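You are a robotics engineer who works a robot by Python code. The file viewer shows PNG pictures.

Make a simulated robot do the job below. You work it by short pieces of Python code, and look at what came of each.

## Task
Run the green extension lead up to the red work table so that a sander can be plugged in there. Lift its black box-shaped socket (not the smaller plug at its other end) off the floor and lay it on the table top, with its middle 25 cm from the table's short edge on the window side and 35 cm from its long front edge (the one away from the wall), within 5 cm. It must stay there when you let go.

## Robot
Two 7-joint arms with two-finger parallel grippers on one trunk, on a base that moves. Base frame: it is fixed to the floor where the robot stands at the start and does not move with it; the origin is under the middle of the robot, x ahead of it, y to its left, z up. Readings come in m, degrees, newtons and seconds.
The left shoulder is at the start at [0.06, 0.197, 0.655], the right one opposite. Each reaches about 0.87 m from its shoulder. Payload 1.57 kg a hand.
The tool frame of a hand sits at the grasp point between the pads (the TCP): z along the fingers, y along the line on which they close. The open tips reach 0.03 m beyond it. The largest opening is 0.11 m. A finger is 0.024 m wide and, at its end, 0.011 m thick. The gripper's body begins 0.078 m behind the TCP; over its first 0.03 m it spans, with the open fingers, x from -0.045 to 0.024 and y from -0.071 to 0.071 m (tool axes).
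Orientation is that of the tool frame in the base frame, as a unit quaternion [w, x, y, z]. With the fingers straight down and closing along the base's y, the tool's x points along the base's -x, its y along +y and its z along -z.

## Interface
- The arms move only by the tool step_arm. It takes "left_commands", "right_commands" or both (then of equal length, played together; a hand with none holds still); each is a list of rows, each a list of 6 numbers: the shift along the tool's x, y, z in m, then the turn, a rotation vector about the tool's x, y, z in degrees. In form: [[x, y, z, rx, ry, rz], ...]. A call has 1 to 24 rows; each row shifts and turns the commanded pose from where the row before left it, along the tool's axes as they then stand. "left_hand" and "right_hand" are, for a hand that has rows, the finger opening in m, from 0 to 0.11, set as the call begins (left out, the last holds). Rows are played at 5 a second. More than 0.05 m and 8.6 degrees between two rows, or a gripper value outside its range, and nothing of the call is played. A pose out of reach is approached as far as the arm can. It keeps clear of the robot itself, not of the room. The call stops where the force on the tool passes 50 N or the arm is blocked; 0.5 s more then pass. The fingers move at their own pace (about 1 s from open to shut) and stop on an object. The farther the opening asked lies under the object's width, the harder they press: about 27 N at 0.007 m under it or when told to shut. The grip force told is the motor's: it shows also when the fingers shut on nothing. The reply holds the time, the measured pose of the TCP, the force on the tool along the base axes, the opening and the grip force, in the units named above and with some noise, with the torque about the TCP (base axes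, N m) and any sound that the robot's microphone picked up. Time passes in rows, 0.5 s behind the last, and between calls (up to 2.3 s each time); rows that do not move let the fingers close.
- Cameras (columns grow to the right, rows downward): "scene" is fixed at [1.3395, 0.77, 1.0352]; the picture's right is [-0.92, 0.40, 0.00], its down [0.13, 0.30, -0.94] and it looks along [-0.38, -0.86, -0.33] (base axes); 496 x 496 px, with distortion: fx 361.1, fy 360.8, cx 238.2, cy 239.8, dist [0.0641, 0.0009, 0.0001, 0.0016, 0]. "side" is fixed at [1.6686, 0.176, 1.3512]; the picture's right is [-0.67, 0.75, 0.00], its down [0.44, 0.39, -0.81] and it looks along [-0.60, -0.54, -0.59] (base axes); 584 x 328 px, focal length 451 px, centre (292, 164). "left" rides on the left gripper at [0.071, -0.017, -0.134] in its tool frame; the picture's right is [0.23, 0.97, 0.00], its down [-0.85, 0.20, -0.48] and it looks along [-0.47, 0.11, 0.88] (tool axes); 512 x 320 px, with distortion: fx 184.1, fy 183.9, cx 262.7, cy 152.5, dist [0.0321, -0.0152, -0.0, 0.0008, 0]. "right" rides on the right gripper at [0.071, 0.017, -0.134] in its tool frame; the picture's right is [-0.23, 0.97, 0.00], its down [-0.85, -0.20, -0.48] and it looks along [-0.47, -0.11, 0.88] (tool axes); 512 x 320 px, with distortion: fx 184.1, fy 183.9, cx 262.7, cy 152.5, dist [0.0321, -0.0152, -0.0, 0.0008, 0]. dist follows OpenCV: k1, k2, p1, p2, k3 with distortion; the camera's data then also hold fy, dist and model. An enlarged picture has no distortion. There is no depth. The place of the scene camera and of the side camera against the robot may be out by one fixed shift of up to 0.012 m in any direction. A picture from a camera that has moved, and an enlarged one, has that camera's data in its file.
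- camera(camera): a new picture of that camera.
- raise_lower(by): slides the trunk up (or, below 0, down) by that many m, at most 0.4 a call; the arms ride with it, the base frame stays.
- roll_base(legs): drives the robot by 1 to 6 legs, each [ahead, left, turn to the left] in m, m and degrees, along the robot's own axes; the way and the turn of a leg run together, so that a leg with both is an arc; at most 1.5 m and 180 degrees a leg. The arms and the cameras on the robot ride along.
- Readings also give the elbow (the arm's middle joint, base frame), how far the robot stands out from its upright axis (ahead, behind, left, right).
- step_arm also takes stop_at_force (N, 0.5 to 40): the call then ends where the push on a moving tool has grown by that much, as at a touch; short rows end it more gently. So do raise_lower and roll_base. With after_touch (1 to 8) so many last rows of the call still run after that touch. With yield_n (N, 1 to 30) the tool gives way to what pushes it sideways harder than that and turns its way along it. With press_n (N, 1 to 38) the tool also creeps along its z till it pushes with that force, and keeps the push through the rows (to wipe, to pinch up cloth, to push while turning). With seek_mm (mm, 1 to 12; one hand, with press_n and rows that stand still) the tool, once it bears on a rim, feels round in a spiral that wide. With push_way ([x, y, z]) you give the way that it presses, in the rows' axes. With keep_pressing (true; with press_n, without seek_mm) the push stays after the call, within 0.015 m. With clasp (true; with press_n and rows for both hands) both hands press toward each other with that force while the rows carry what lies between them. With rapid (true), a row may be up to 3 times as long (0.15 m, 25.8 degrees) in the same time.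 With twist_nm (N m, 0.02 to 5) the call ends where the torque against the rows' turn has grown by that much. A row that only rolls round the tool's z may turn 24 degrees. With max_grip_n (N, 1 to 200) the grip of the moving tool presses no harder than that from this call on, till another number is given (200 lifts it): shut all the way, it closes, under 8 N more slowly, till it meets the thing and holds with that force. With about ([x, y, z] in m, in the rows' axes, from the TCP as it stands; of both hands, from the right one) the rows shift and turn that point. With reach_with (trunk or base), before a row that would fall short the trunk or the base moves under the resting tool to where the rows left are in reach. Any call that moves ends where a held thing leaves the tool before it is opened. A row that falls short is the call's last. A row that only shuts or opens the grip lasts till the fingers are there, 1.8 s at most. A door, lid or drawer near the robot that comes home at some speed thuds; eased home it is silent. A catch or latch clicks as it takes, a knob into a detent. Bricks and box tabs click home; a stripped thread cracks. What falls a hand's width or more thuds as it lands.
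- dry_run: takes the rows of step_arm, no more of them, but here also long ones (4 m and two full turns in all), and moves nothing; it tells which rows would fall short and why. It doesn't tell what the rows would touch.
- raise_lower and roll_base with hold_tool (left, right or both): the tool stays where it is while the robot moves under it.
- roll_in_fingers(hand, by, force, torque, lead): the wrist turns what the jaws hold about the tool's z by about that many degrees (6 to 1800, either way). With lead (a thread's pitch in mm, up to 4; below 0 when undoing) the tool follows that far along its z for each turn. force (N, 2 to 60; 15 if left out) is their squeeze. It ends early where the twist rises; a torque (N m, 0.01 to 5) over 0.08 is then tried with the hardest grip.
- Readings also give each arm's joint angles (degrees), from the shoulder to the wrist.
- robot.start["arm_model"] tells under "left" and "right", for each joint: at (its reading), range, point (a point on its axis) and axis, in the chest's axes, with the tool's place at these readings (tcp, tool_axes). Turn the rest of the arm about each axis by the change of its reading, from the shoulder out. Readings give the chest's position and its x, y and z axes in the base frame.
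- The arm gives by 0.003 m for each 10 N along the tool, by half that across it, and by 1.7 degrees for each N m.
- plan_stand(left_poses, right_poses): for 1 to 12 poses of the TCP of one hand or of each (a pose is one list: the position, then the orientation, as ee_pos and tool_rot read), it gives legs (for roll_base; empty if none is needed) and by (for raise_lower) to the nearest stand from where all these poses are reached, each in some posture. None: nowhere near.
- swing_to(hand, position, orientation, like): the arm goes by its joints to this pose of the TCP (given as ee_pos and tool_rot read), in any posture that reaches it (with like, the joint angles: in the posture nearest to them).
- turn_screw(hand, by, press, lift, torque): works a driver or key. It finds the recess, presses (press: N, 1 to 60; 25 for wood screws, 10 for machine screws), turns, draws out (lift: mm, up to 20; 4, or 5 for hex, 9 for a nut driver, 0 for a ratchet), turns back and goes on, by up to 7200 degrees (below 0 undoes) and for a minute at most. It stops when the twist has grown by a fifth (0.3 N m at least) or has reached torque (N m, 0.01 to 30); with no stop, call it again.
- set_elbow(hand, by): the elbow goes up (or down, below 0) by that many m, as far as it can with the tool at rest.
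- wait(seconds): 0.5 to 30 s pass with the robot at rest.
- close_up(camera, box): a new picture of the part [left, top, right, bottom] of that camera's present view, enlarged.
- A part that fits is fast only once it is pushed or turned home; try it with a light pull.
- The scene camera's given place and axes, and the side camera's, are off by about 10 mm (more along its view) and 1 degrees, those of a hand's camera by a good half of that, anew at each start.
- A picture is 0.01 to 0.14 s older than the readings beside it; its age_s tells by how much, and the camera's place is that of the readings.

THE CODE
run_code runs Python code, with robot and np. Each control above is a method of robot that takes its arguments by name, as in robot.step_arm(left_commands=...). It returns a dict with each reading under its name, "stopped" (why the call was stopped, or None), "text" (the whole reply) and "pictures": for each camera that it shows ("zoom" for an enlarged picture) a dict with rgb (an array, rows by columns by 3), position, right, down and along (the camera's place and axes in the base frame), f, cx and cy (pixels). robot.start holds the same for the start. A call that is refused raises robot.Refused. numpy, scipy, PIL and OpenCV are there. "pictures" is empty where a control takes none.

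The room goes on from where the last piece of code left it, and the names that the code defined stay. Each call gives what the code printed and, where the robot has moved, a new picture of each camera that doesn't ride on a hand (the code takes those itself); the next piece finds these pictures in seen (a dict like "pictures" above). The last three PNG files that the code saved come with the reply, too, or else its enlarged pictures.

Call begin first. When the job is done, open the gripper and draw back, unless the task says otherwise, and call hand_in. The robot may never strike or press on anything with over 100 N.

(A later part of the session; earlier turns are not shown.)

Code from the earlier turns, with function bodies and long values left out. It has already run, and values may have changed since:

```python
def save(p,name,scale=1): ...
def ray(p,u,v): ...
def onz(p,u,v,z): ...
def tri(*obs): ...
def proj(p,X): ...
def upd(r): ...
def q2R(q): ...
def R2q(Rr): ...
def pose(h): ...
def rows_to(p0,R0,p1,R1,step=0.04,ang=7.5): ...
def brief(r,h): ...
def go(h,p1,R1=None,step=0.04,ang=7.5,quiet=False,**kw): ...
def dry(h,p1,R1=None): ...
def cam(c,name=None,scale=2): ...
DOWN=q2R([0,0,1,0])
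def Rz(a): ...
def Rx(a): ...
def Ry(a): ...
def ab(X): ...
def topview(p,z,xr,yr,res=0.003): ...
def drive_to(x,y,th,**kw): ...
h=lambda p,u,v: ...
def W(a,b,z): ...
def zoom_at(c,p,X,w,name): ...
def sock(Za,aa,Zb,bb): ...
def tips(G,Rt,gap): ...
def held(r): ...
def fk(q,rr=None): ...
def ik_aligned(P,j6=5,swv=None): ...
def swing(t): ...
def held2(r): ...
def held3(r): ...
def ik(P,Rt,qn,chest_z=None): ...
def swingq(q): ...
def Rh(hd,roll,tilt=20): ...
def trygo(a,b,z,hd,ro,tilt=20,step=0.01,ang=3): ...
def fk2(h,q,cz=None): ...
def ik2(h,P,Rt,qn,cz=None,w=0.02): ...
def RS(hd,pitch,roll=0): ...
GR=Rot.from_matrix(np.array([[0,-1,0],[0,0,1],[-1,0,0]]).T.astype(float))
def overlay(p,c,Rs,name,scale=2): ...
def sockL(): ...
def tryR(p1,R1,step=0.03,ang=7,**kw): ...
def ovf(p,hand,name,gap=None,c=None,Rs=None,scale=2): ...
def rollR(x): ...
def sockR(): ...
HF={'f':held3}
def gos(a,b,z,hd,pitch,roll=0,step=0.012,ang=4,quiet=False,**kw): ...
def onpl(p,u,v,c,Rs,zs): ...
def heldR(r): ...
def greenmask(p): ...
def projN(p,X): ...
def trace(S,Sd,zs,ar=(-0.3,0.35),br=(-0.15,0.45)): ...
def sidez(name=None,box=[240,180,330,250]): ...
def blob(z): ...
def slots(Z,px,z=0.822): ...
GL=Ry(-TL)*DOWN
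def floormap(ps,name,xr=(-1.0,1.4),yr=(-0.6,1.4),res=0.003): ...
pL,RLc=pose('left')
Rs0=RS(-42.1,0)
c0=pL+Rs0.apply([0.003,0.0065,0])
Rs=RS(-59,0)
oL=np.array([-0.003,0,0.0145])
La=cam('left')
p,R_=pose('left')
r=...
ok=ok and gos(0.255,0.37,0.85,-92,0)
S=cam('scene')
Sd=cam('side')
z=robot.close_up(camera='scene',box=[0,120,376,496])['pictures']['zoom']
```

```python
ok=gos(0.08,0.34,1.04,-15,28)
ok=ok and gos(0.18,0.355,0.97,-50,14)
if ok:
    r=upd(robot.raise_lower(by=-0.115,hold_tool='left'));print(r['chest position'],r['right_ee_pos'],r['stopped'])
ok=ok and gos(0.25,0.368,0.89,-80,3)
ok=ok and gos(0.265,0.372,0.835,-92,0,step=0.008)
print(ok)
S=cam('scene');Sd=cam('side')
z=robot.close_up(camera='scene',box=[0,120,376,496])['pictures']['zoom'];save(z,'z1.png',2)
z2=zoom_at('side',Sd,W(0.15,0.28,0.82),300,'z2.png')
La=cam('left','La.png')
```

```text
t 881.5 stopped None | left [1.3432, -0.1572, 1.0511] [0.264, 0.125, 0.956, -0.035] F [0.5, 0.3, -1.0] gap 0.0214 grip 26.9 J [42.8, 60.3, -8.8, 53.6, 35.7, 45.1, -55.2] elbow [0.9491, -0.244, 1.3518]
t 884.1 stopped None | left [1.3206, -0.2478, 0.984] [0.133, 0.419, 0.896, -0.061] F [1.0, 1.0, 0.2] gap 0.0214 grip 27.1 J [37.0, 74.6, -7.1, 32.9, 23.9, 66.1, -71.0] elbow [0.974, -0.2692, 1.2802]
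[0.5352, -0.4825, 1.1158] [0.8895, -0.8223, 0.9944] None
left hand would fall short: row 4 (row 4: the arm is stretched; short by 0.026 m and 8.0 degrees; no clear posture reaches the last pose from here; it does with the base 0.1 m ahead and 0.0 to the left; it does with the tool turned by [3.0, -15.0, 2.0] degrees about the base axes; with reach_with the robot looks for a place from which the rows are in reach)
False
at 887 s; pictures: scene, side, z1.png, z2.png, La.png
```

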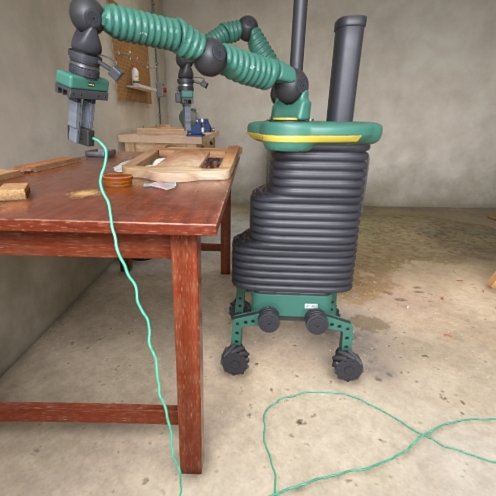

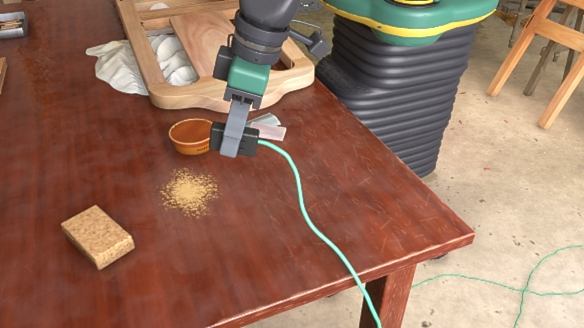

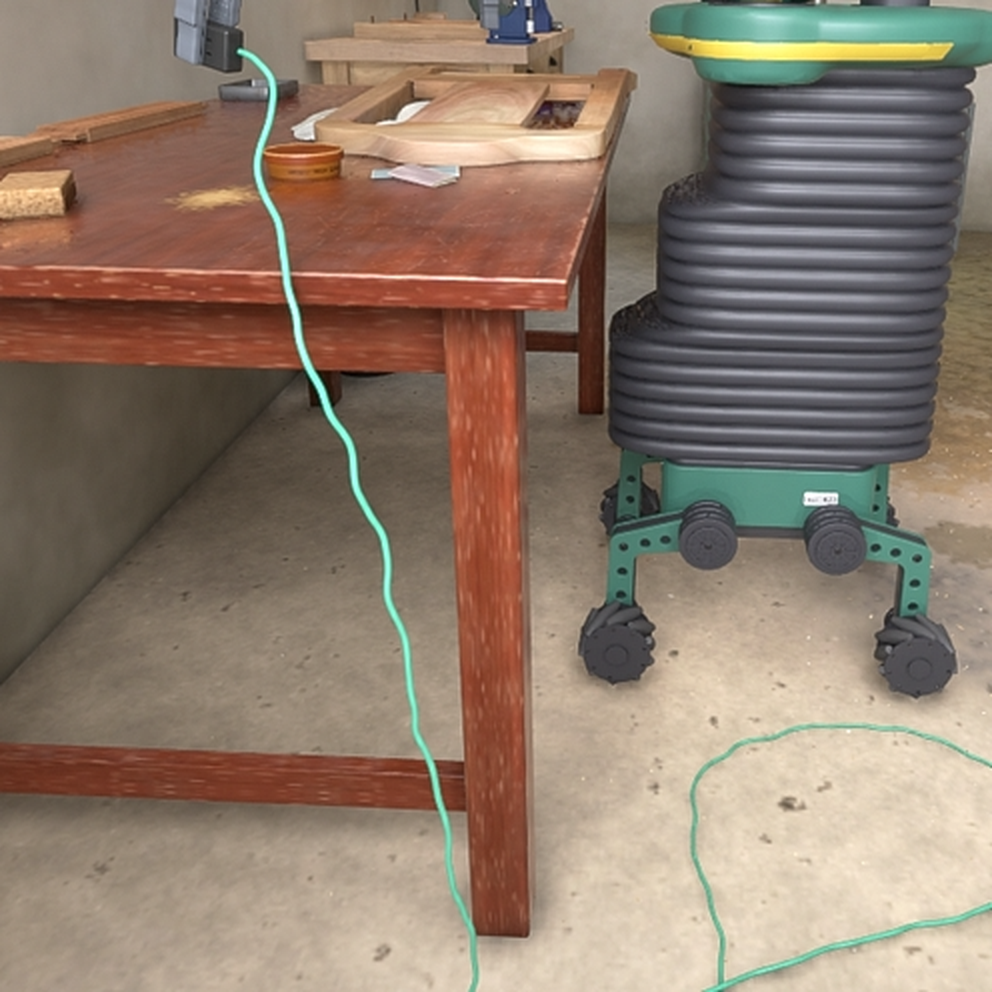

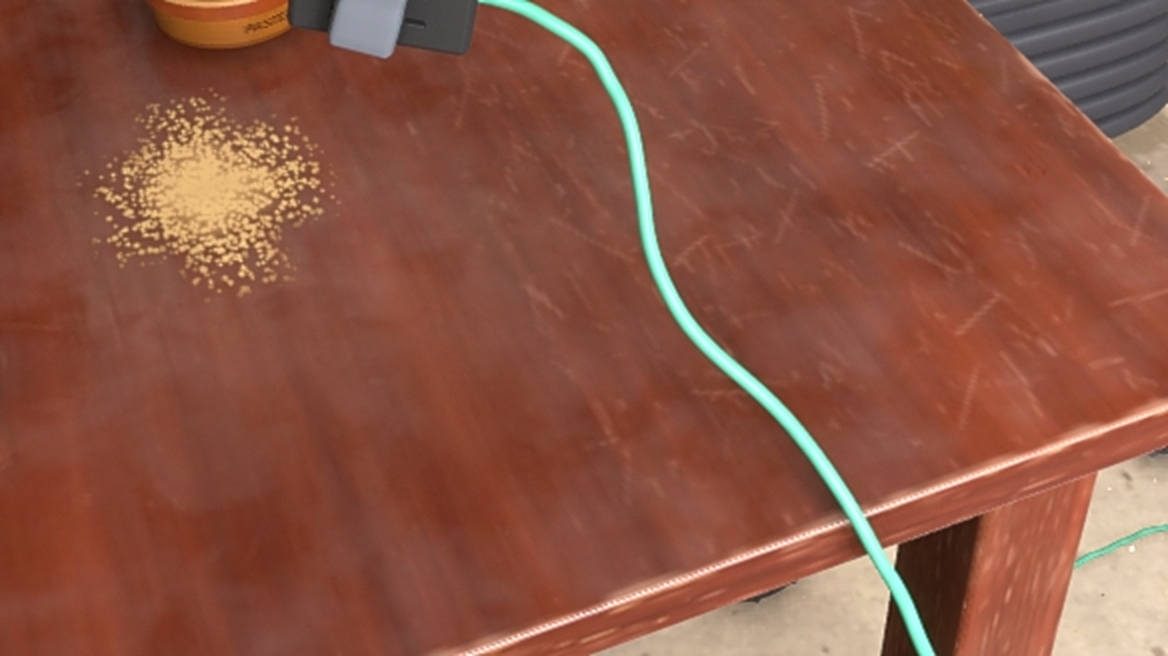

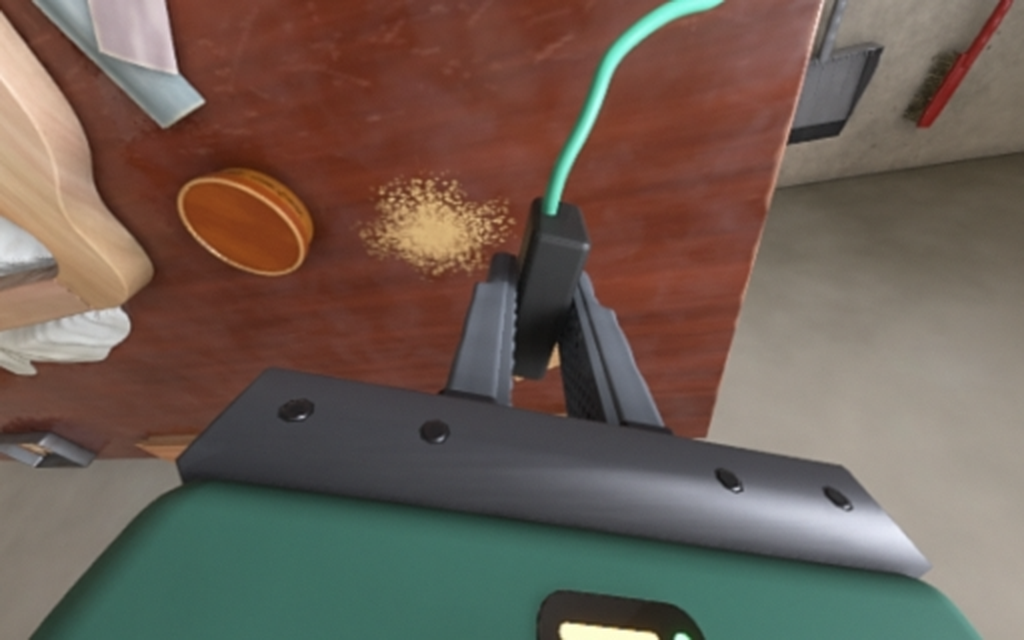

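```python
ok=gos(0.24,0.35,0.90,-72,2)
ok=ok and gos(0.272,0.36,0.835,-90,0,step=0.008)
print(ok)
S=cam('scene');Sd=cam('side')
z=robot.close_up(camera='scene',box=[0,120,376,496])['pictures']['zoom'];save(z,'z1.png',2)
z2=zoom_at('side',Sd,W(0.15,0.28,0.82),300,'z2.png')
La=cam('left','La.png')
```

```text
t 888.8 stopped None | left [1.2935, -0.3032, 0.9163] [0.034, 0.587, 0.808, -0.025] F [0.0, -0.6, -0.5] gap 0.0214 grip 27.0 J [27.0, 70.0, -12.3, 32.3, 16.7, 77.4, -80.8] elbow [0.9755, -0.318, 1.1907]
t 891.4 stopped None | left [1.2903, -0.3379, 0.8477] [0.02, 0.707, 0.707, -0.018] F [-0.4, 1.0, -0.8] gap 0.0214 grip 27.4 J [23.8, 75.1, -9.9, 34.3, 13.5, 71.0, -94.8] elbow [0.9798, -0.3366, 1.1614]
True
at 893 s; pictures: scene, side, z1.png, z2.png, La.png
```

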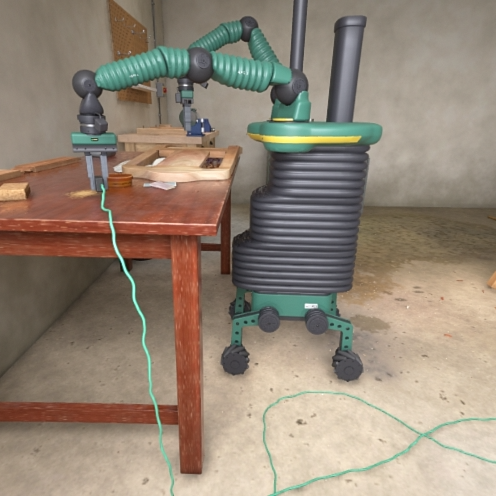

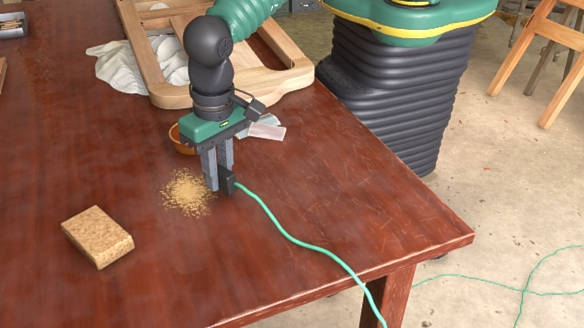

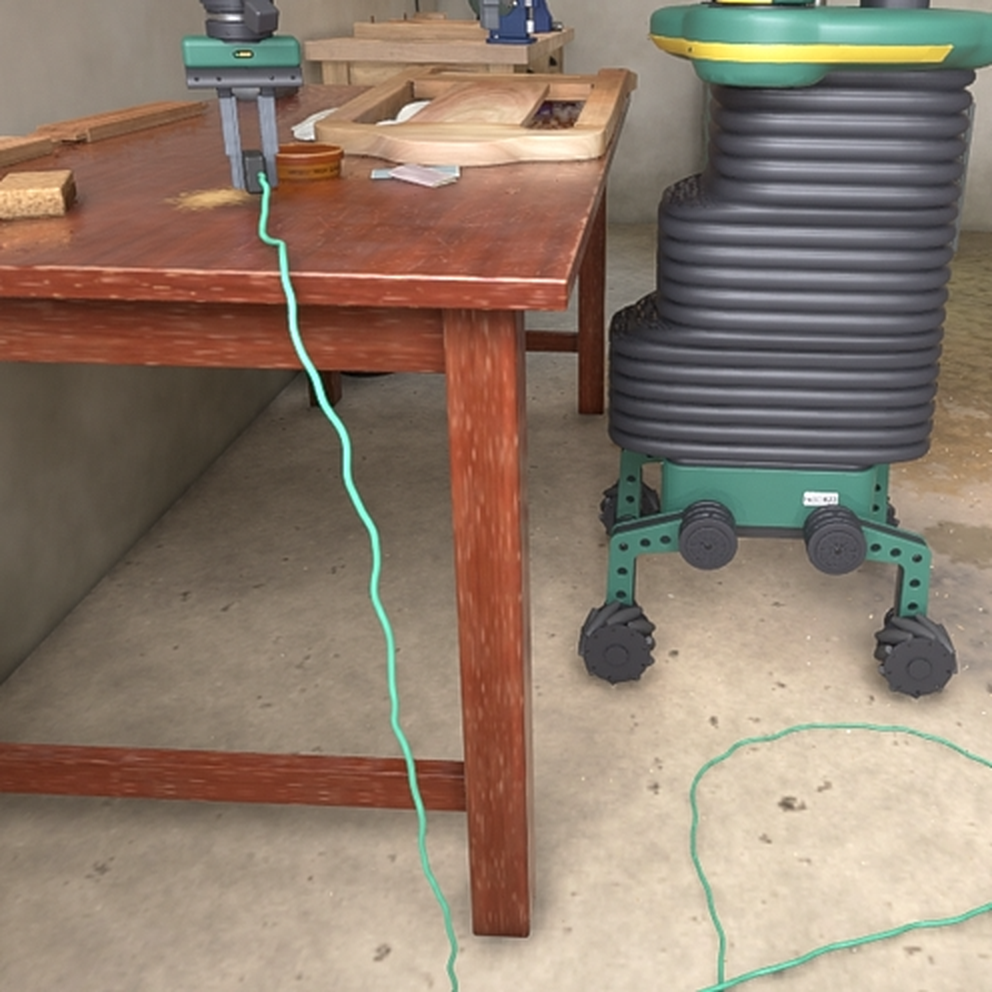

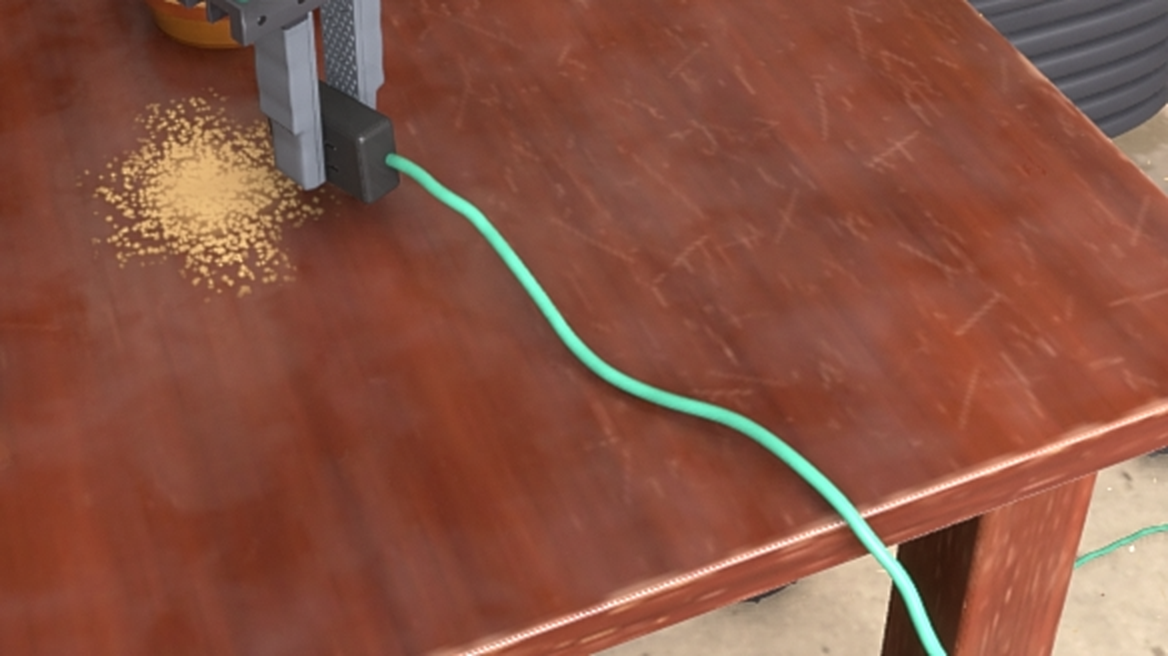

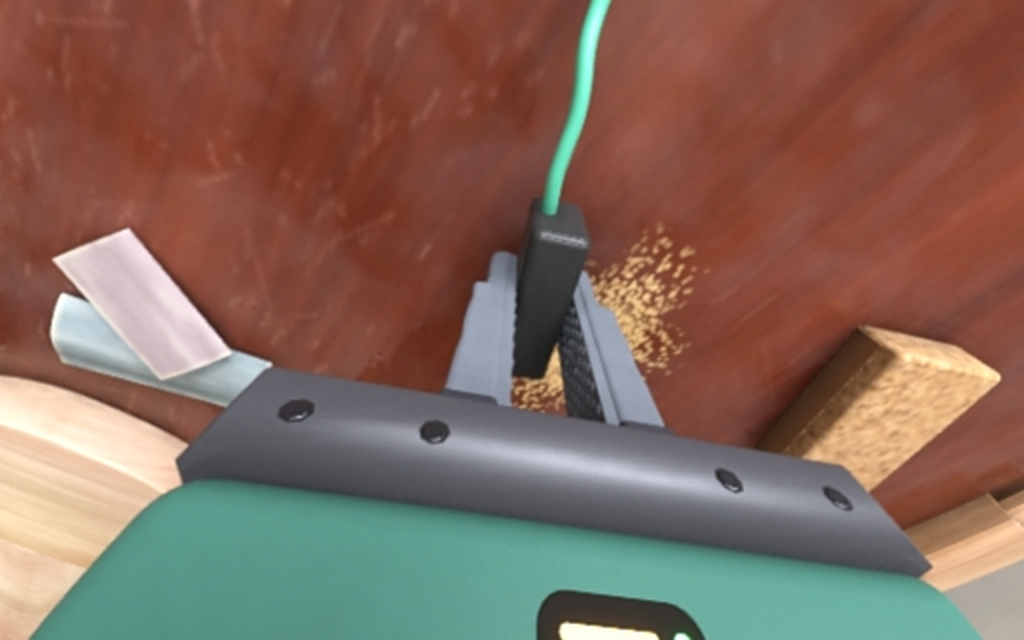

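```python
ok=gos(0.255,0.358,0.827,-90,0,step=0.004)
Rs=RS(-90,0)
r=go('left',W(0.25,0.357,0.8175)+Rs.apply(oL),Rs*GL,step=0.002,stop_at_force=2.5)
c,R_=sockL();print(ab(c),c[2],R_.as_euler('ZYX',degrees=True))
S=cam('scene');z0=zoom_at('scene',S,c,60,'z0.png')
r=upd(robot.step_arm(left_commands=[[0]*6]*3,left_hand=0.019));brief(r,'left')
r=upd(robot.step_arm(left_commands=[[0]*6]*3,left_hand=0.027));brief(r,'left')
z1=zoom_at('scene',S,c,60,'z1.png')
La=cam('left');Za=zoom_at('left',La,c,190,'Za.png')
```

```text
t 894.2 stopped None | left [1.2947, -0.322, 0.8422] [0.02, 0.707, 0.707, -0.018] F [0.8, -0.2, -0.4] gap 0.0214 grip 27.3 J [26.0, 79.4, -9.8, 26.6, 13.3, 74.3, -95.5] elbow [0.9842, -0.3244, 1.136]
t 896.1 stopped stopped in row 6 (left hand): the force on the tool changed by as much as was asked; the commanded pose now lies on the row's line, as far along as the tool got | left [1.2974, -0.3158, 0.8347] [0.017, 0.707, 0.707, -0.019] F [-0.6, -0.1, 1.0] gap 0.0214 grip 27.1 J [27.4, 83.7, -8.7, 17.8, 11.9, 78.8, -94.7] elbow [0.9847, -0.3181, 1.1077]
[0.2494 0.3576] 0.8198957205609981 [-90.0044   0.0832  -0.162 ]
t 896.9 stopped None | left [1.2974, -0.3161, 0.8346] [0.018, 0.707, 0.707, -0.02] F [-0.2, 1.5, 2.7] gap 0.0217 grip 9.1 J [27.4, 84.3, -8.7, 16.8, 11.9, 79.3, -94.6] elbow [0.9867, -0.3183, 1.1069]
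t 898.6 stopped None | left [1.2982, -0.3161, 0.8336] [0.018, 0.707, 0.707, -0.02] F [0.1, 0.2, 0.7] gap 0.0267 grip 0.1 J [27.5, 84.8, -8.7, 16.0, 11.9, 79.6, -94.5] elbow [0.9855, -0.3176, 1.1022]
at 899 s; pictures: scene, side, z0.png, z1.png, Za.png
```

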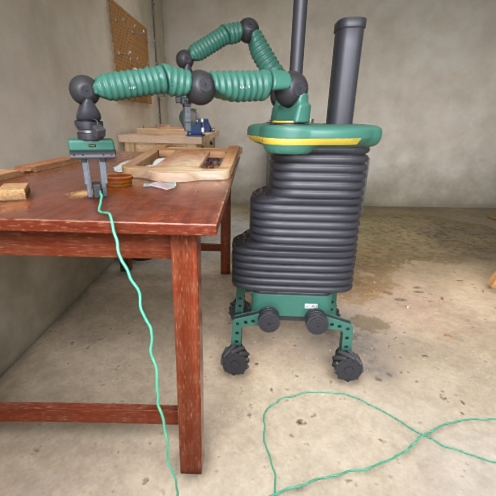

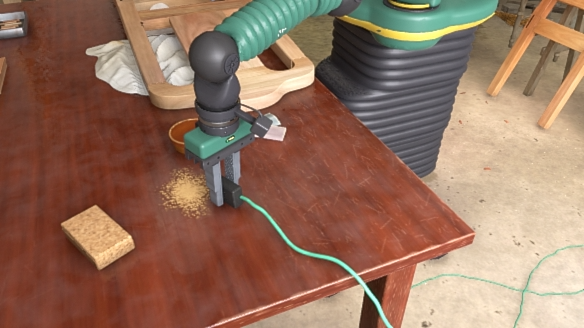

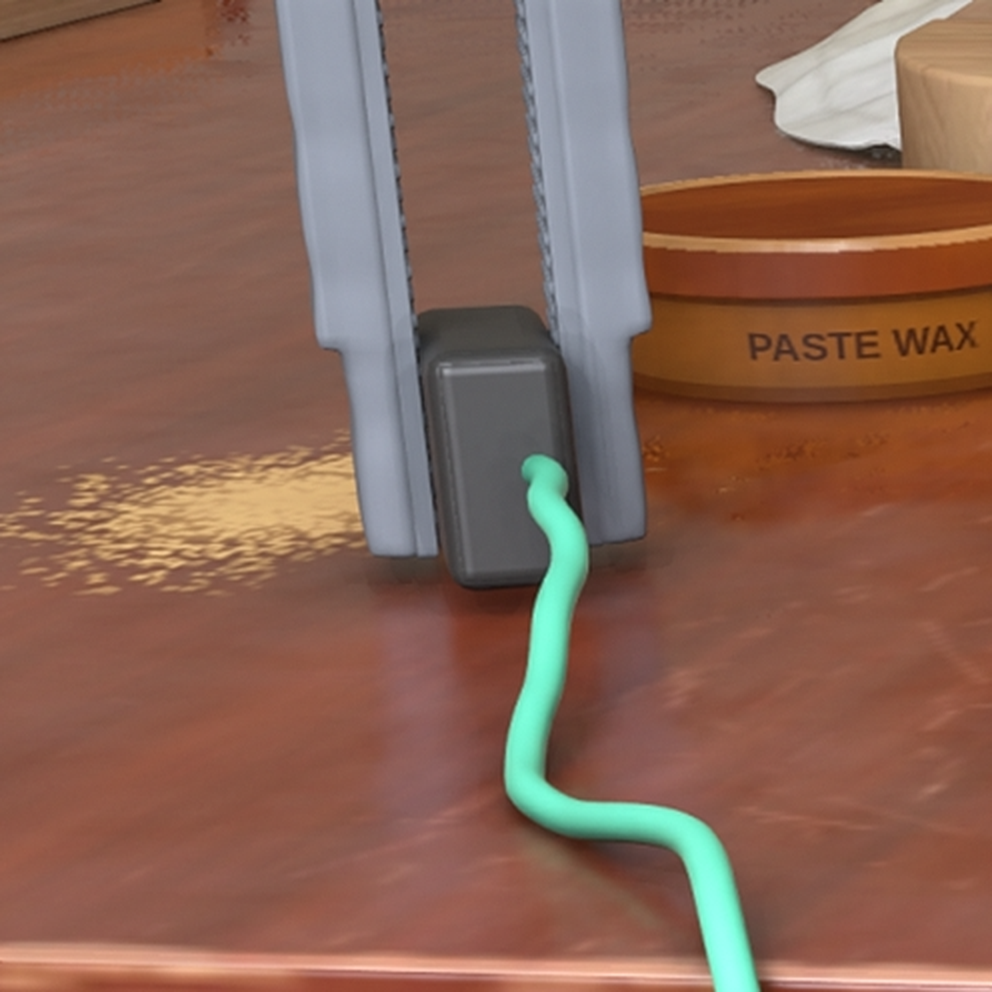

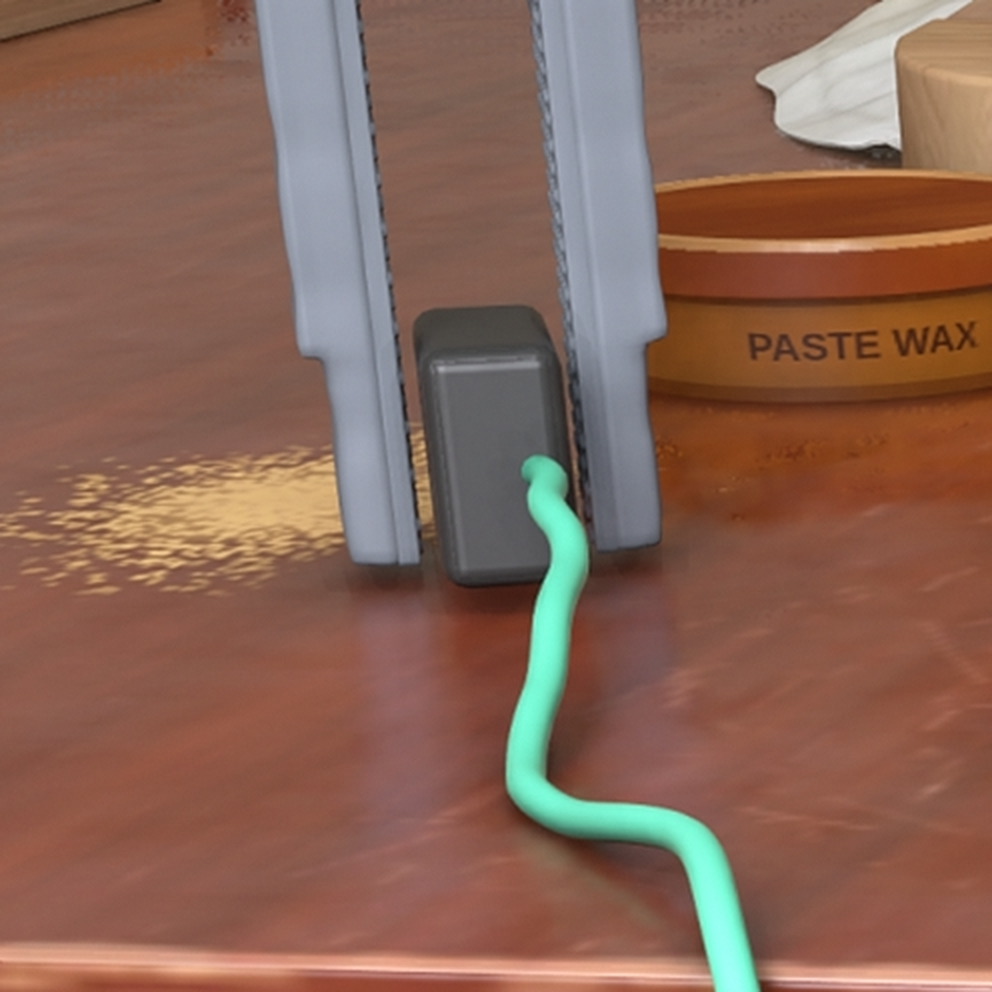

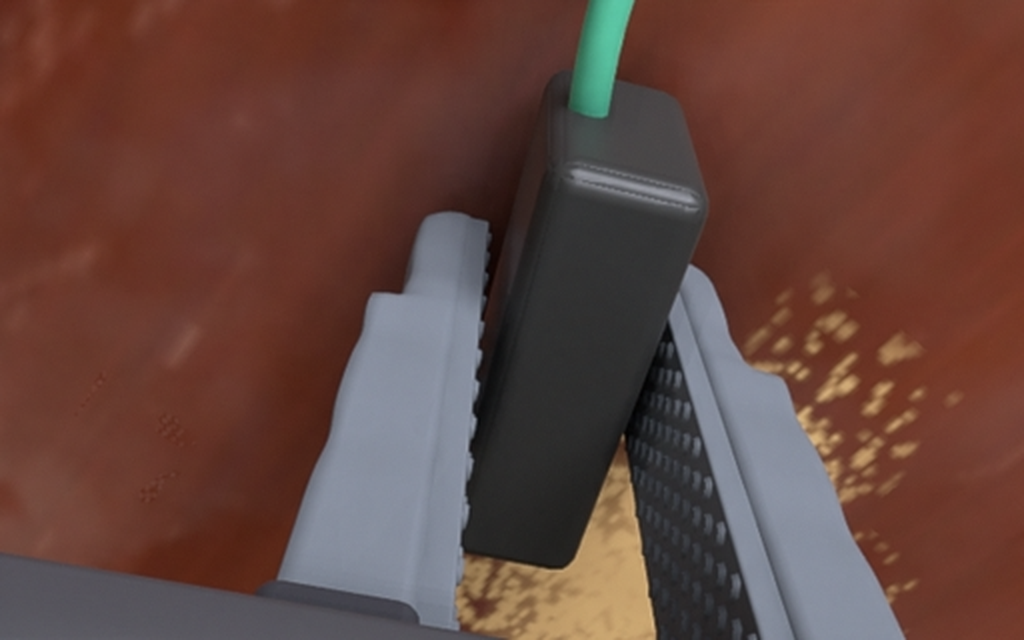

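```python
r=upd(robot.step_arm(left_commands=[[0]*6]*5,left_hand=0.0));brief(r,'left');print(held3(r))
p,R_=pose('left');oL[2]=p[2]-0.8200;print(oL)
for (a,b,z,hd,pt) in [(0.27,0.17,0.98,-115,30),(0.28,0.15,0.97,-115,35),(0.28,0.15,0.97,-125,25)]:
  for cz in (1.2,1.3):
    c=W(a,b,z);Rs=RS(hd,pt)
    ql,el=ik2('left',c+Rs.apply(oL),Rs*GL,np.array([40,70,0,50,20,75,-120.]),cz)
    qr,er=ik2('right',c+Rs.apply([0.04,0,0]),Rs*Rx(-180)*GR,np.array([-25,70,30,60,50,25,160.]),cz)
    pl=fk2('left',ql,cz)[2];pr=fk2('right',qr,cz)[2]
    print((a,b,z,hd,pt),cz,'L',np.round(ql).astype(int),round(el,1),round(pl[3][2],2),'| R',np.round(qr).astype(int),round(er,1),'elb',np.round(ab(pr[3]),2),round(pr[3][2],2),'wr',np.round(ab(pr[5]),2),round(pr[5][2],2))
```

```text
t 900.0 stopped None | left [1.2984, -0.3157, 0.8338] [0.018, 0.707, 0.707, -0.02] F [0.2, -0.3, 2.0] gap 0.0215 grip 27.1 J [27.7, 85.3, -8.7, 15.0, 12.0, 80.1, -94.5] elbow [0.9863, -0.3162, 1.1016]
True
[-0.003   0.      0.0138]
(0.27, 0.17, 0.98, -115, 30) 1.2 L [  51   55    5   72   19   79 -144] 0.0 1.35 | R [-29  71  37  66  55  18 161] 0.0 elb [0.76 0.05] 1.27 wr [0.52 0.17] 1.12
(0.27, 0.17, 0.98, -115, 30) 1.3 L [  51   67    5   68   18   71 -147] 0.0 1.39 | R [-30  87  40  56  54  18 152] 0.0 elb [0.75 0.05] 1.29 wr [0.52 0.17] 1.12
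(0.28, 0.15, 0.97, -115, 35) 1.2 L [  54   56    6   75   20   80 -147] 0.0 1.34 | R [-32  66  32  71  54  17 166] 0.0 elb [0.75 0.04] 1.3 wr [0.51 0.15] 1.13
(0.28, 0.15, 0.97, -115, 35) 1.3 L [  54   69    6   69   19   73 -149] 0.0 1.38 | R [-30  83  37  62  53  14 155] 0.0 elb [0.75 0.05] 1.31 wr [0.51 0.15] 1.13
(0.28, 0.15, 0.97, -125, 25) 1.2 L [  49   51    5   80   13   73 -150] 0.0 1.37 | R [-12  88  69  84  25 -13 164] 0.0 elb [0.82 0.09] 1.2 wr [0.53 0.11] 1.09
(0.28, 0.15, 0.97, -125, 25) 1.3 L [  49   63    5   76   12   64 -152] 0.0 1.41 | R [-42  78  15  73 133  34 102] 0.1 elb [0.71 0.02] 1.33 wr [0.53 0.11] 1.09
at 900 s; pictures: scene, side
```

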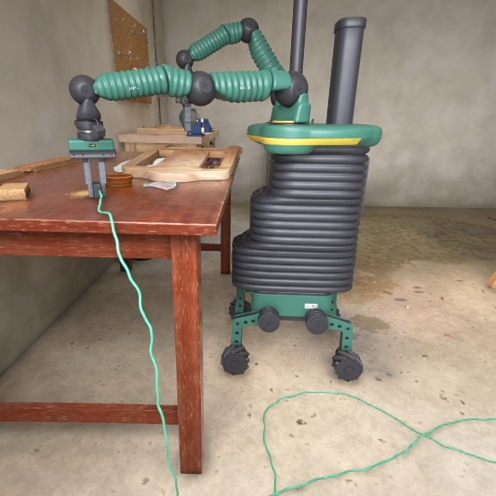

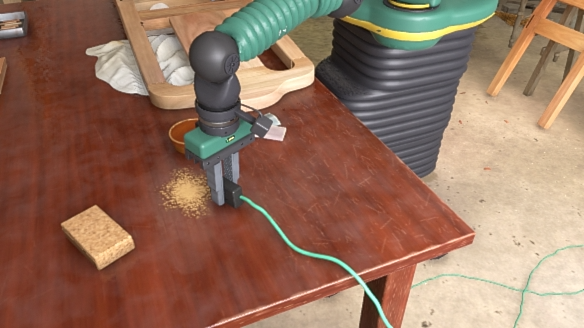

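```python
c0,Rs=sockL()
r=upd(robot.step_arm(left_commands=[[0]*6]*3,left_hand=0.029))
oL=np.array([-0.012,0,0.0152])
r=go('left',c0+Rs.apply(oL),Rs*GL,step=0.002)
r=upd(robot.step_arm(left_commands=[[0]*6]*5,left_hand=0.0));brief(r,'left')
p,R_=pose('left');oL=Rs.inv().apply(p-c0);print(oL);oL[1]=0
La=cam('left');Za=zoom_at('left',La,c0,190,'Za.png')
ok=held3(r) and gos(0.255,0.345,0.85,-90,0,step=0.005)
ok=ok and gos(0.275,0.27,0.91,-100,8)
if ok:
    r=upd(robot.raise_lower(by=0.15,hold_tool='left'));print(r['chest position'],r['right_ee_pos'],r['stopped'])
ok=ok and gos(0.27,0.17,0.98,-115,30)
print(ok)
```

```text
t 902.4 stopped None | left [1.2976, -0.3066, 0.8354] [0.017, 0.707, 0.707, -0.018] F [0.7, -0.2, 0.4] gap 0.0295 grip 0.0 J [28.5, 86.1, -8.9, 13.0, 11.8, 81.2, -94.9] elbow [0.986, -0.312, 1.0952]
t 904.2 stopped None | left [1.2971, -0.3058, 0.8347] [0.015, 0.707, 0.707, -0.018] F [0.7, 0.4, 0.4] gap 0.0214 grip 27.3 J [28.5, 86.1, -8.9, 13.1, 11.8, 81.3, -94.9] elbow [0.986, -0.312, 1.0952]
[-0.0129 -0.0013  0.0147]
t 906.3 stopped None | left [1.2823, -0.3063, 0.8658] [0.019, 0.707, 0.707, -0.018] F [0.4, 0.7, -1.0] gap 0.0214 grip 27.1 J [26.6, 69.9, -9.0, 40.0, 12.2, 70.6, -97.9] elbow [0.9758, -0.3245, 1.1808]
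t 908.8 stopped None | left [1.2099, -0.2899, 0.9226] [0.063, 0.763, 0.639, -0.078] F [0.5, -0.1, -0.6] gap 0.0214 grip 27.2 J [33.9, 51.0, -2.6, 68.3, 14.0, 65.4, -116.1] elbow [0.9332, -0.2974, 1.2845]
[0.5367, -0.4835, 1.2653] [0.8897, -0.8235, 1.1408] None
t 914.1 stopped None | left [1.1252, -0.2417, 0.9867] [0.153, 0.807, 0.518, -0.24] F [-0.1, 0.5, -1.2] gap 0.0214 grip 27.5 J [52.8, 63.6, 7.4, 68.6, 16.0, 73.5, -144.7] elbow [0.9374, -0.2026, 1.3715]
True
at 914 s; pictures: scene, side, Za.png
```

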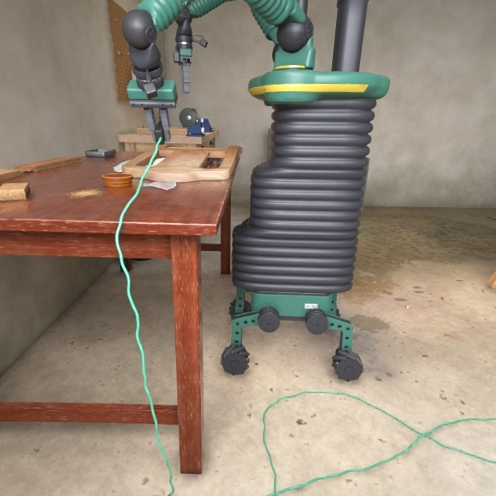

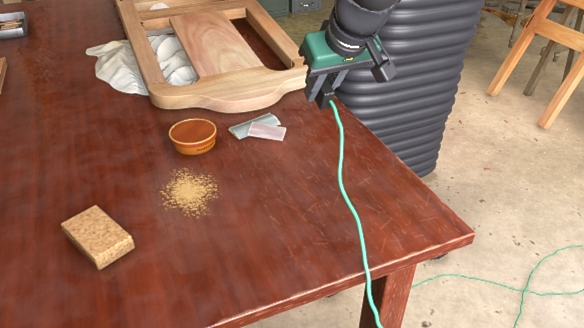

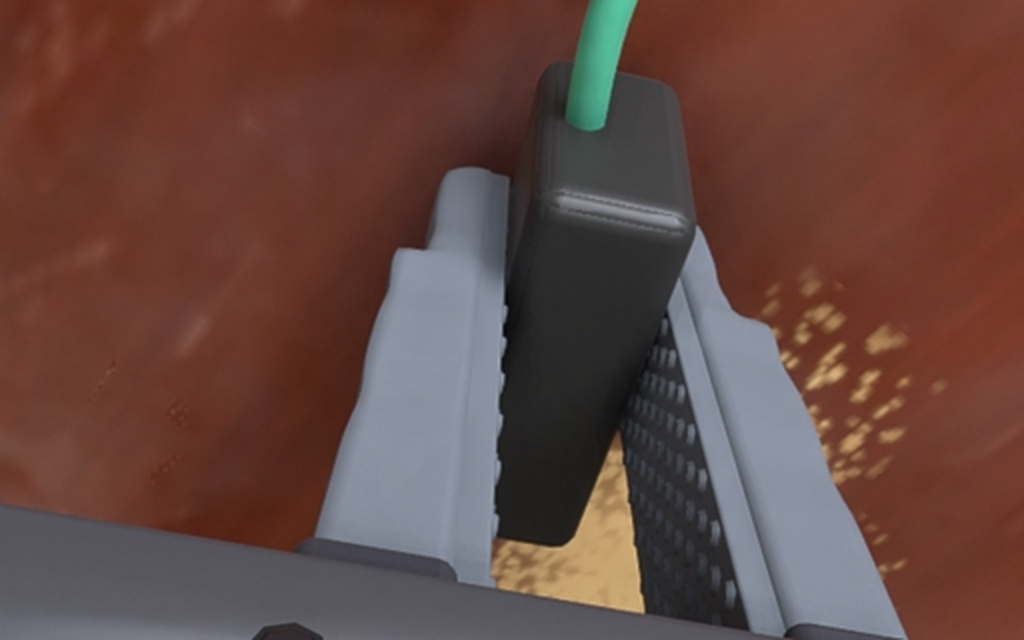

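```python
cH,RsH=sockL()
ok=tryR(W(0.66,0.19,1.15),(Rz(10)*DOWN),right_hand=0.056)
ok=ok and tryR(cH+RsH.apply([0.19,0,0]),RsH*GR)
ok=ok and tryR(cH+RsH.apply([0.19,0,0]),RsH*Rx(-90)*GR)
ok=ok and tryR(cH+RsH.apply([0.19,0,0]),RsH*Rx(-180)*GR)
cH,RsH=sockL();RR=RsH*Rx(-180)*GR
ok=ok and tryR(cH+RsH.apply([0.08,0,0]),RR,step=0.015)
print(ok)
Rc=cam('right');Zr=zoom_at('right',Rc,cH+RsH.apply([0.035,0,0]),190,'Zr.png');ovf(Zr,['right','left'],'Zr.png',c=cH,Rs=RsH*Rx(90))
La=cam('left');Za=zoom_at('left',La,cH+RsH.apply([0.01,0,0]),190,'Za.png');ovf(Za,['right','left'],'Za.png',c=cH,Rs=RsH*Rx(90))
```

```text
t 916.9 stopped None | right [0.9724, -0.6213, 1.1491] [-0.002, -0.087, 0.996, -0.002] F [-0.2, -1.2, 0.1] gap 0.0562 grip 0.0 J [3.7, 42.7, 56.8, 89.5, -37.6, 68.8, 24.4] elbow [0.7101, -0.7736, 1.4837]
t 920.1 stopped None | right [1.0478, -0.4066, 1.077] [0.106, 0.184, 0.845, 0.49] F [0.2, -0.2, 0.1] gap 0.0562 grip 0.0 J [6.0, 76.5, 65.4, 95.6, -23.1, 8.0, 31.8] elbow [0.7755, -0.8199, 1.3232]
t 923.7 stopped None | right [1.05, -0.4085, 1.0753] [-0.268, 0.73, 0.467, 0.421] F [0.1, 0.0, 0.6] gap 0.0562 grip 0.0 J [3.1, 71.3, 59.1, 95.2, 22.9, 8.1, 80.8] elbow [0.7767, -0.8076, 1.3497]
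t 926.8 stopped None | right [1.0484, -0.4075, 1.0753] [-0.49, 0.845, -0.187, 0.105] F [-0.6, -0.3, 0.1] gap 0.0562 grip 0.0 J [-1.6, 65.5, 50.3, 95.2, 60.7, 13.6, 139.5] elbow [0.7777, -0.7784, 1.3756]
t 928.8 stopped None | right [1.0901, -0.3219, 1.0208] [-0.489, 0.846, -0.185, 0.104] F [0.8, 0.1, 0.9] gap 0.0562 grip 0.0 J [-20.5, 76.0, 42.6, 72.9, 60.0, 15.4, 145.0] elbow [0.8065, -0.6913, 1.3183]
True
at 929 s; pictures: scene, side, Zr.png, Za.png
```

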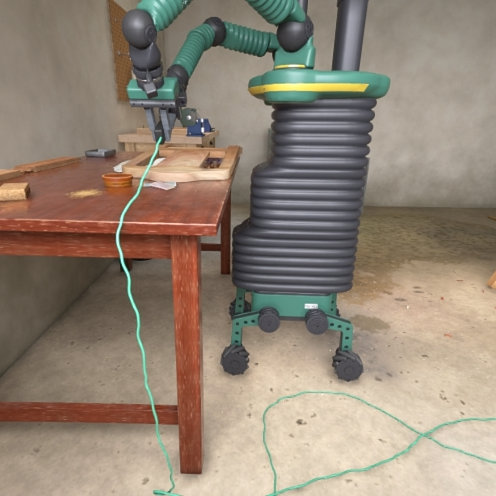

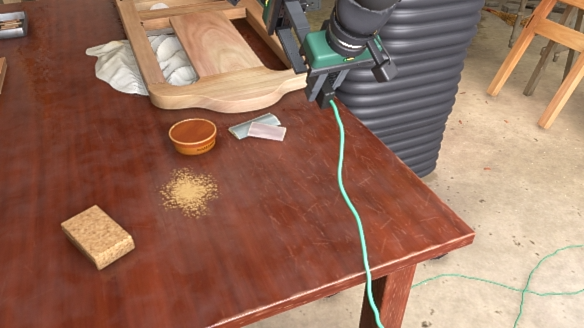

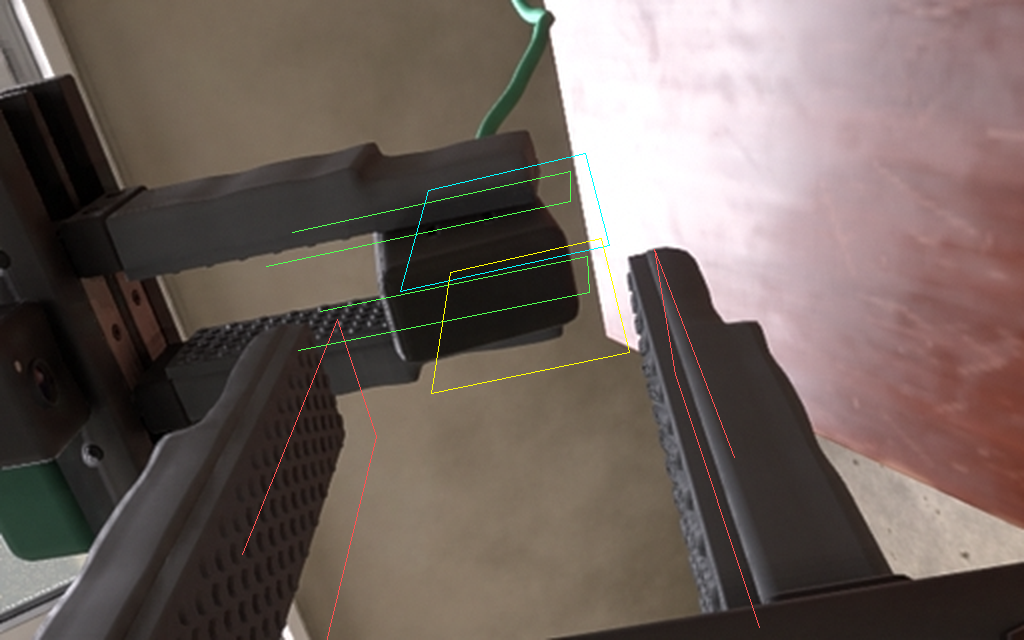

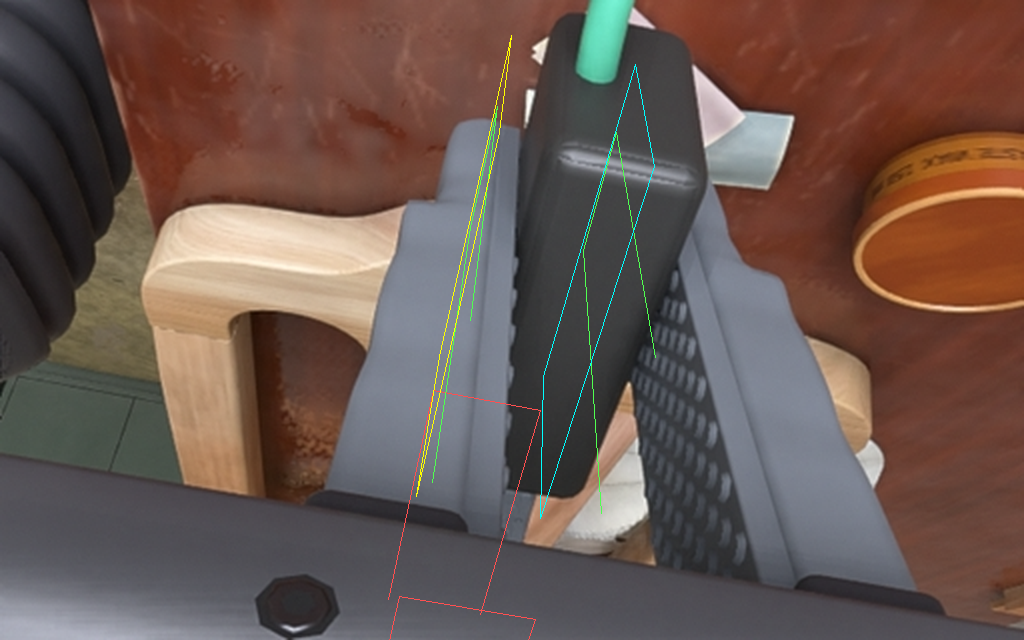

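```python
e0=onpl(Za,632/2,163/2,cH,RsH,0.0195);e1=onpl(Za,545/2,494/2,cH,RsH,0.0195);print(e0,e1)
ds=(e0[0]+e1[0])/2+0.002;print('centre offset',ds)
ds=float(np.clip(ds,-0.004,0.004));oL[0]-=ds;print(oL)
cH,RsH=sockL();RR=RsH*Rx(-180)*GR
sR=max(0.038,oL[0]+0.012+0.005+0.03);print(sR)
ok=tryR(cH+RsH.apply([sR,0,0]),RR,step=0.008,stop_at_force=4)
if ok:
    r=upd(robot.step_arm(right_commands=[[0]*6]*6,right_hand=0.0));brief(r,'right');brief(r,'left')
cH,RsH=sockL();p,R_=pose('right');oRm=RsH.inv().apply(p-cH);print(oRm)
Rc=cam('right');Zr=zoom_at('right',Rc,cH+RsH.apply([0.035,0,0]),190,'Zr.png')
La=cam('left');Za=zoom_at('left',La,cH+RsH.apply([0.01,0,0]),190,'Za.png')
```

```text
[-0.0345  0.0079  0.0195] [0.0297 0.0105 0.0195]
centre offset -0.0003938318976390628
[-0.0125  0.      0.0147]
0.038
t 931.2 stopped None | right [1.1036, -0.2896, 0.9971] [-0.487, 0.847, -0.183, 0.107] F [-0.5, 0.3, 0.0] gap 0.0562 grip 0.1 J [-26.3, 82.2, 43.7, 61.8, 46.7, 15.4, 157.6] elbow [0.8095, -0.6583, 1.2794]
t 932.8 stopped None | right [1.1042, -0.2878, 0.9994] [-0.491, 0.845, -0.184, 0.106] F [1.6, 2.3, 3.1] gap 0.0412 grip 27.0 J [-26.3, 82.3, 44.1, 61.7, 46.8, 15.4, 157.4] elbow [0.8104, -0.6593, 1.2798]
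t 932.8 stopped None | left [1.1258, -0.2426, 0.9874] [0.153, 0.807, 0.517, -0.242] F [-1.1, -1.6, -4.5] gap 0.0214 grip 26.9 J [52.7, 62.8, 7.5, 69.6, 16.0, 73.3, -144.7] elbow [0.9393, -0.2014, 1.3739]
[ 0.0368 -0.0007 -0.0002]
at 933 s; pictures: scene, side, Zr.png, Za.png
```

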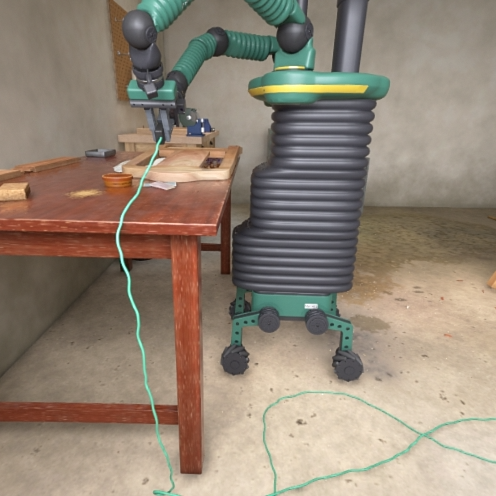

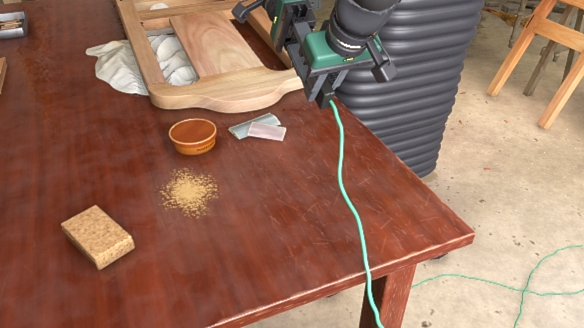

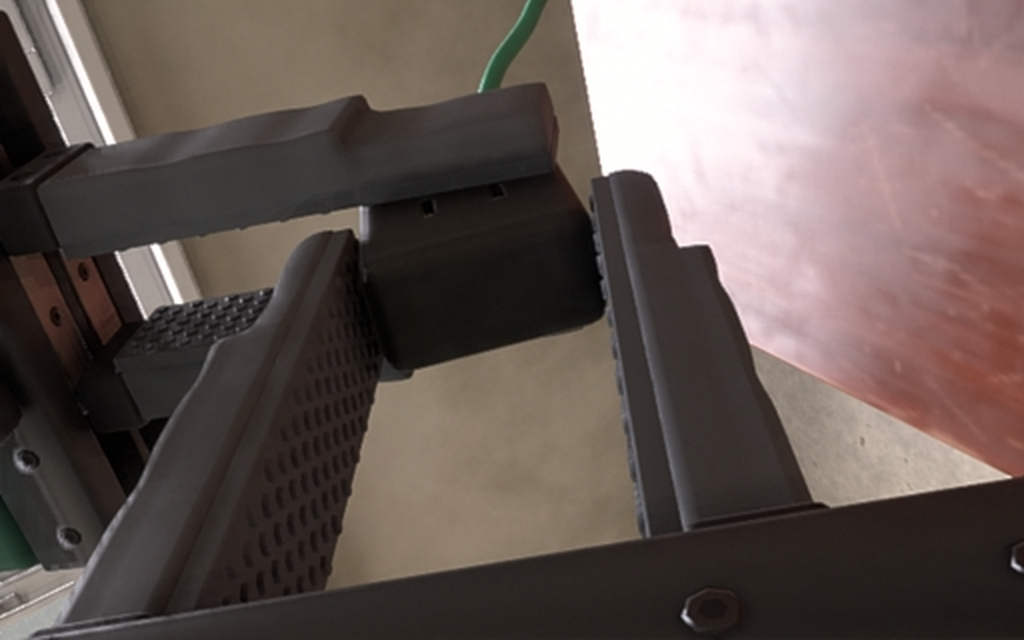

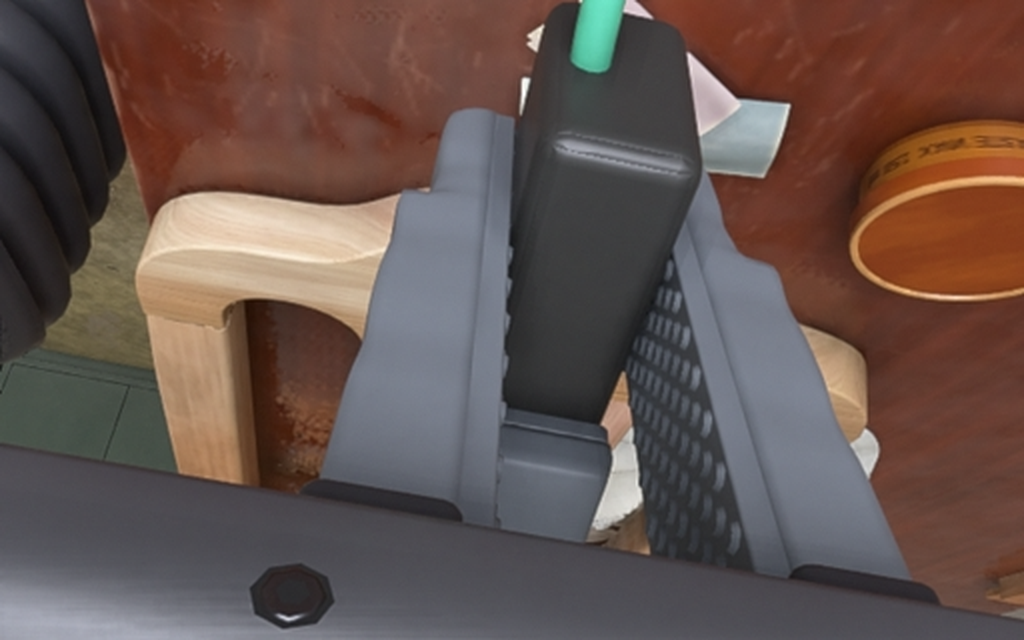

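```python
r=upd(robot.step_arm(right_commands=[[0]*6]*3,right_hand=0.052))
cH,RsH=sockL();nose=cH+RsH.apply([0.025,0,0.0005]);Rs2=RsH*Ry(4.5);c2=nose-Rs2.apply([0.025,0,0])
RR=Rs2*Rx(-180)*GR
ok=tryR(c2+Rs2.apply([0.036,0,0]),RR,step=0.003,ang=1.5,stop_at_force=4)
if ok:
    r=upd(robot.step_arm(right_commands=[[0]*6]*6,right_hand=0.0));brief(r,'right');brief(r,'left')
Rc=cam('right');Zr=zoom_at('right',Rc,cH+RsH.apply([0.035,0,0]),190,'Zr.png')
La=cam('left');Za=zoom_at('left',La,cH+RsH.apply([0.01,0,0]),190,'Za.png')
```

```text
t 935.1 stopped None | right [1.1024, -0.2874, 0.9961] [-0.515, 0.831, -0.181, 0.112] F [0.1, 0.7, 0.3] gap 0.0518 grip 0.2 J [-23.0, 86.4, 50.1, 62.2, 46.9, 14.3, 150.5] elbow [0.8137, -0.6734, 1.2598]
t 936.6 stopped None | right [1.1036, -0.2864, 0.9978] [-0.519, 0.828, -0.181, 0.114] F [0.8, 1.1, 3.8] gap 0.0402 grip 26.7 J [-22.7, 86.9, 50.9, 62.1, 46.9, 14.3, 149.6] elbow [0.8117, -0.6762, 1.2582]
t 936.6 stopped None | left [1.1242, -0.2436, 0.9866] [0.153, 0.806, 0.518, -0.241] F [0.5, -0.8, -4.2] gap 0.0214 grip 27.4 J [52.7, 62.8, 7.4, 69.6, 16.0, 73.2, -144.7] elbow [0.9325, -0.2047, 1.3727]
at 937 s; pictures: scene, side, Zr.png, Za.png
```

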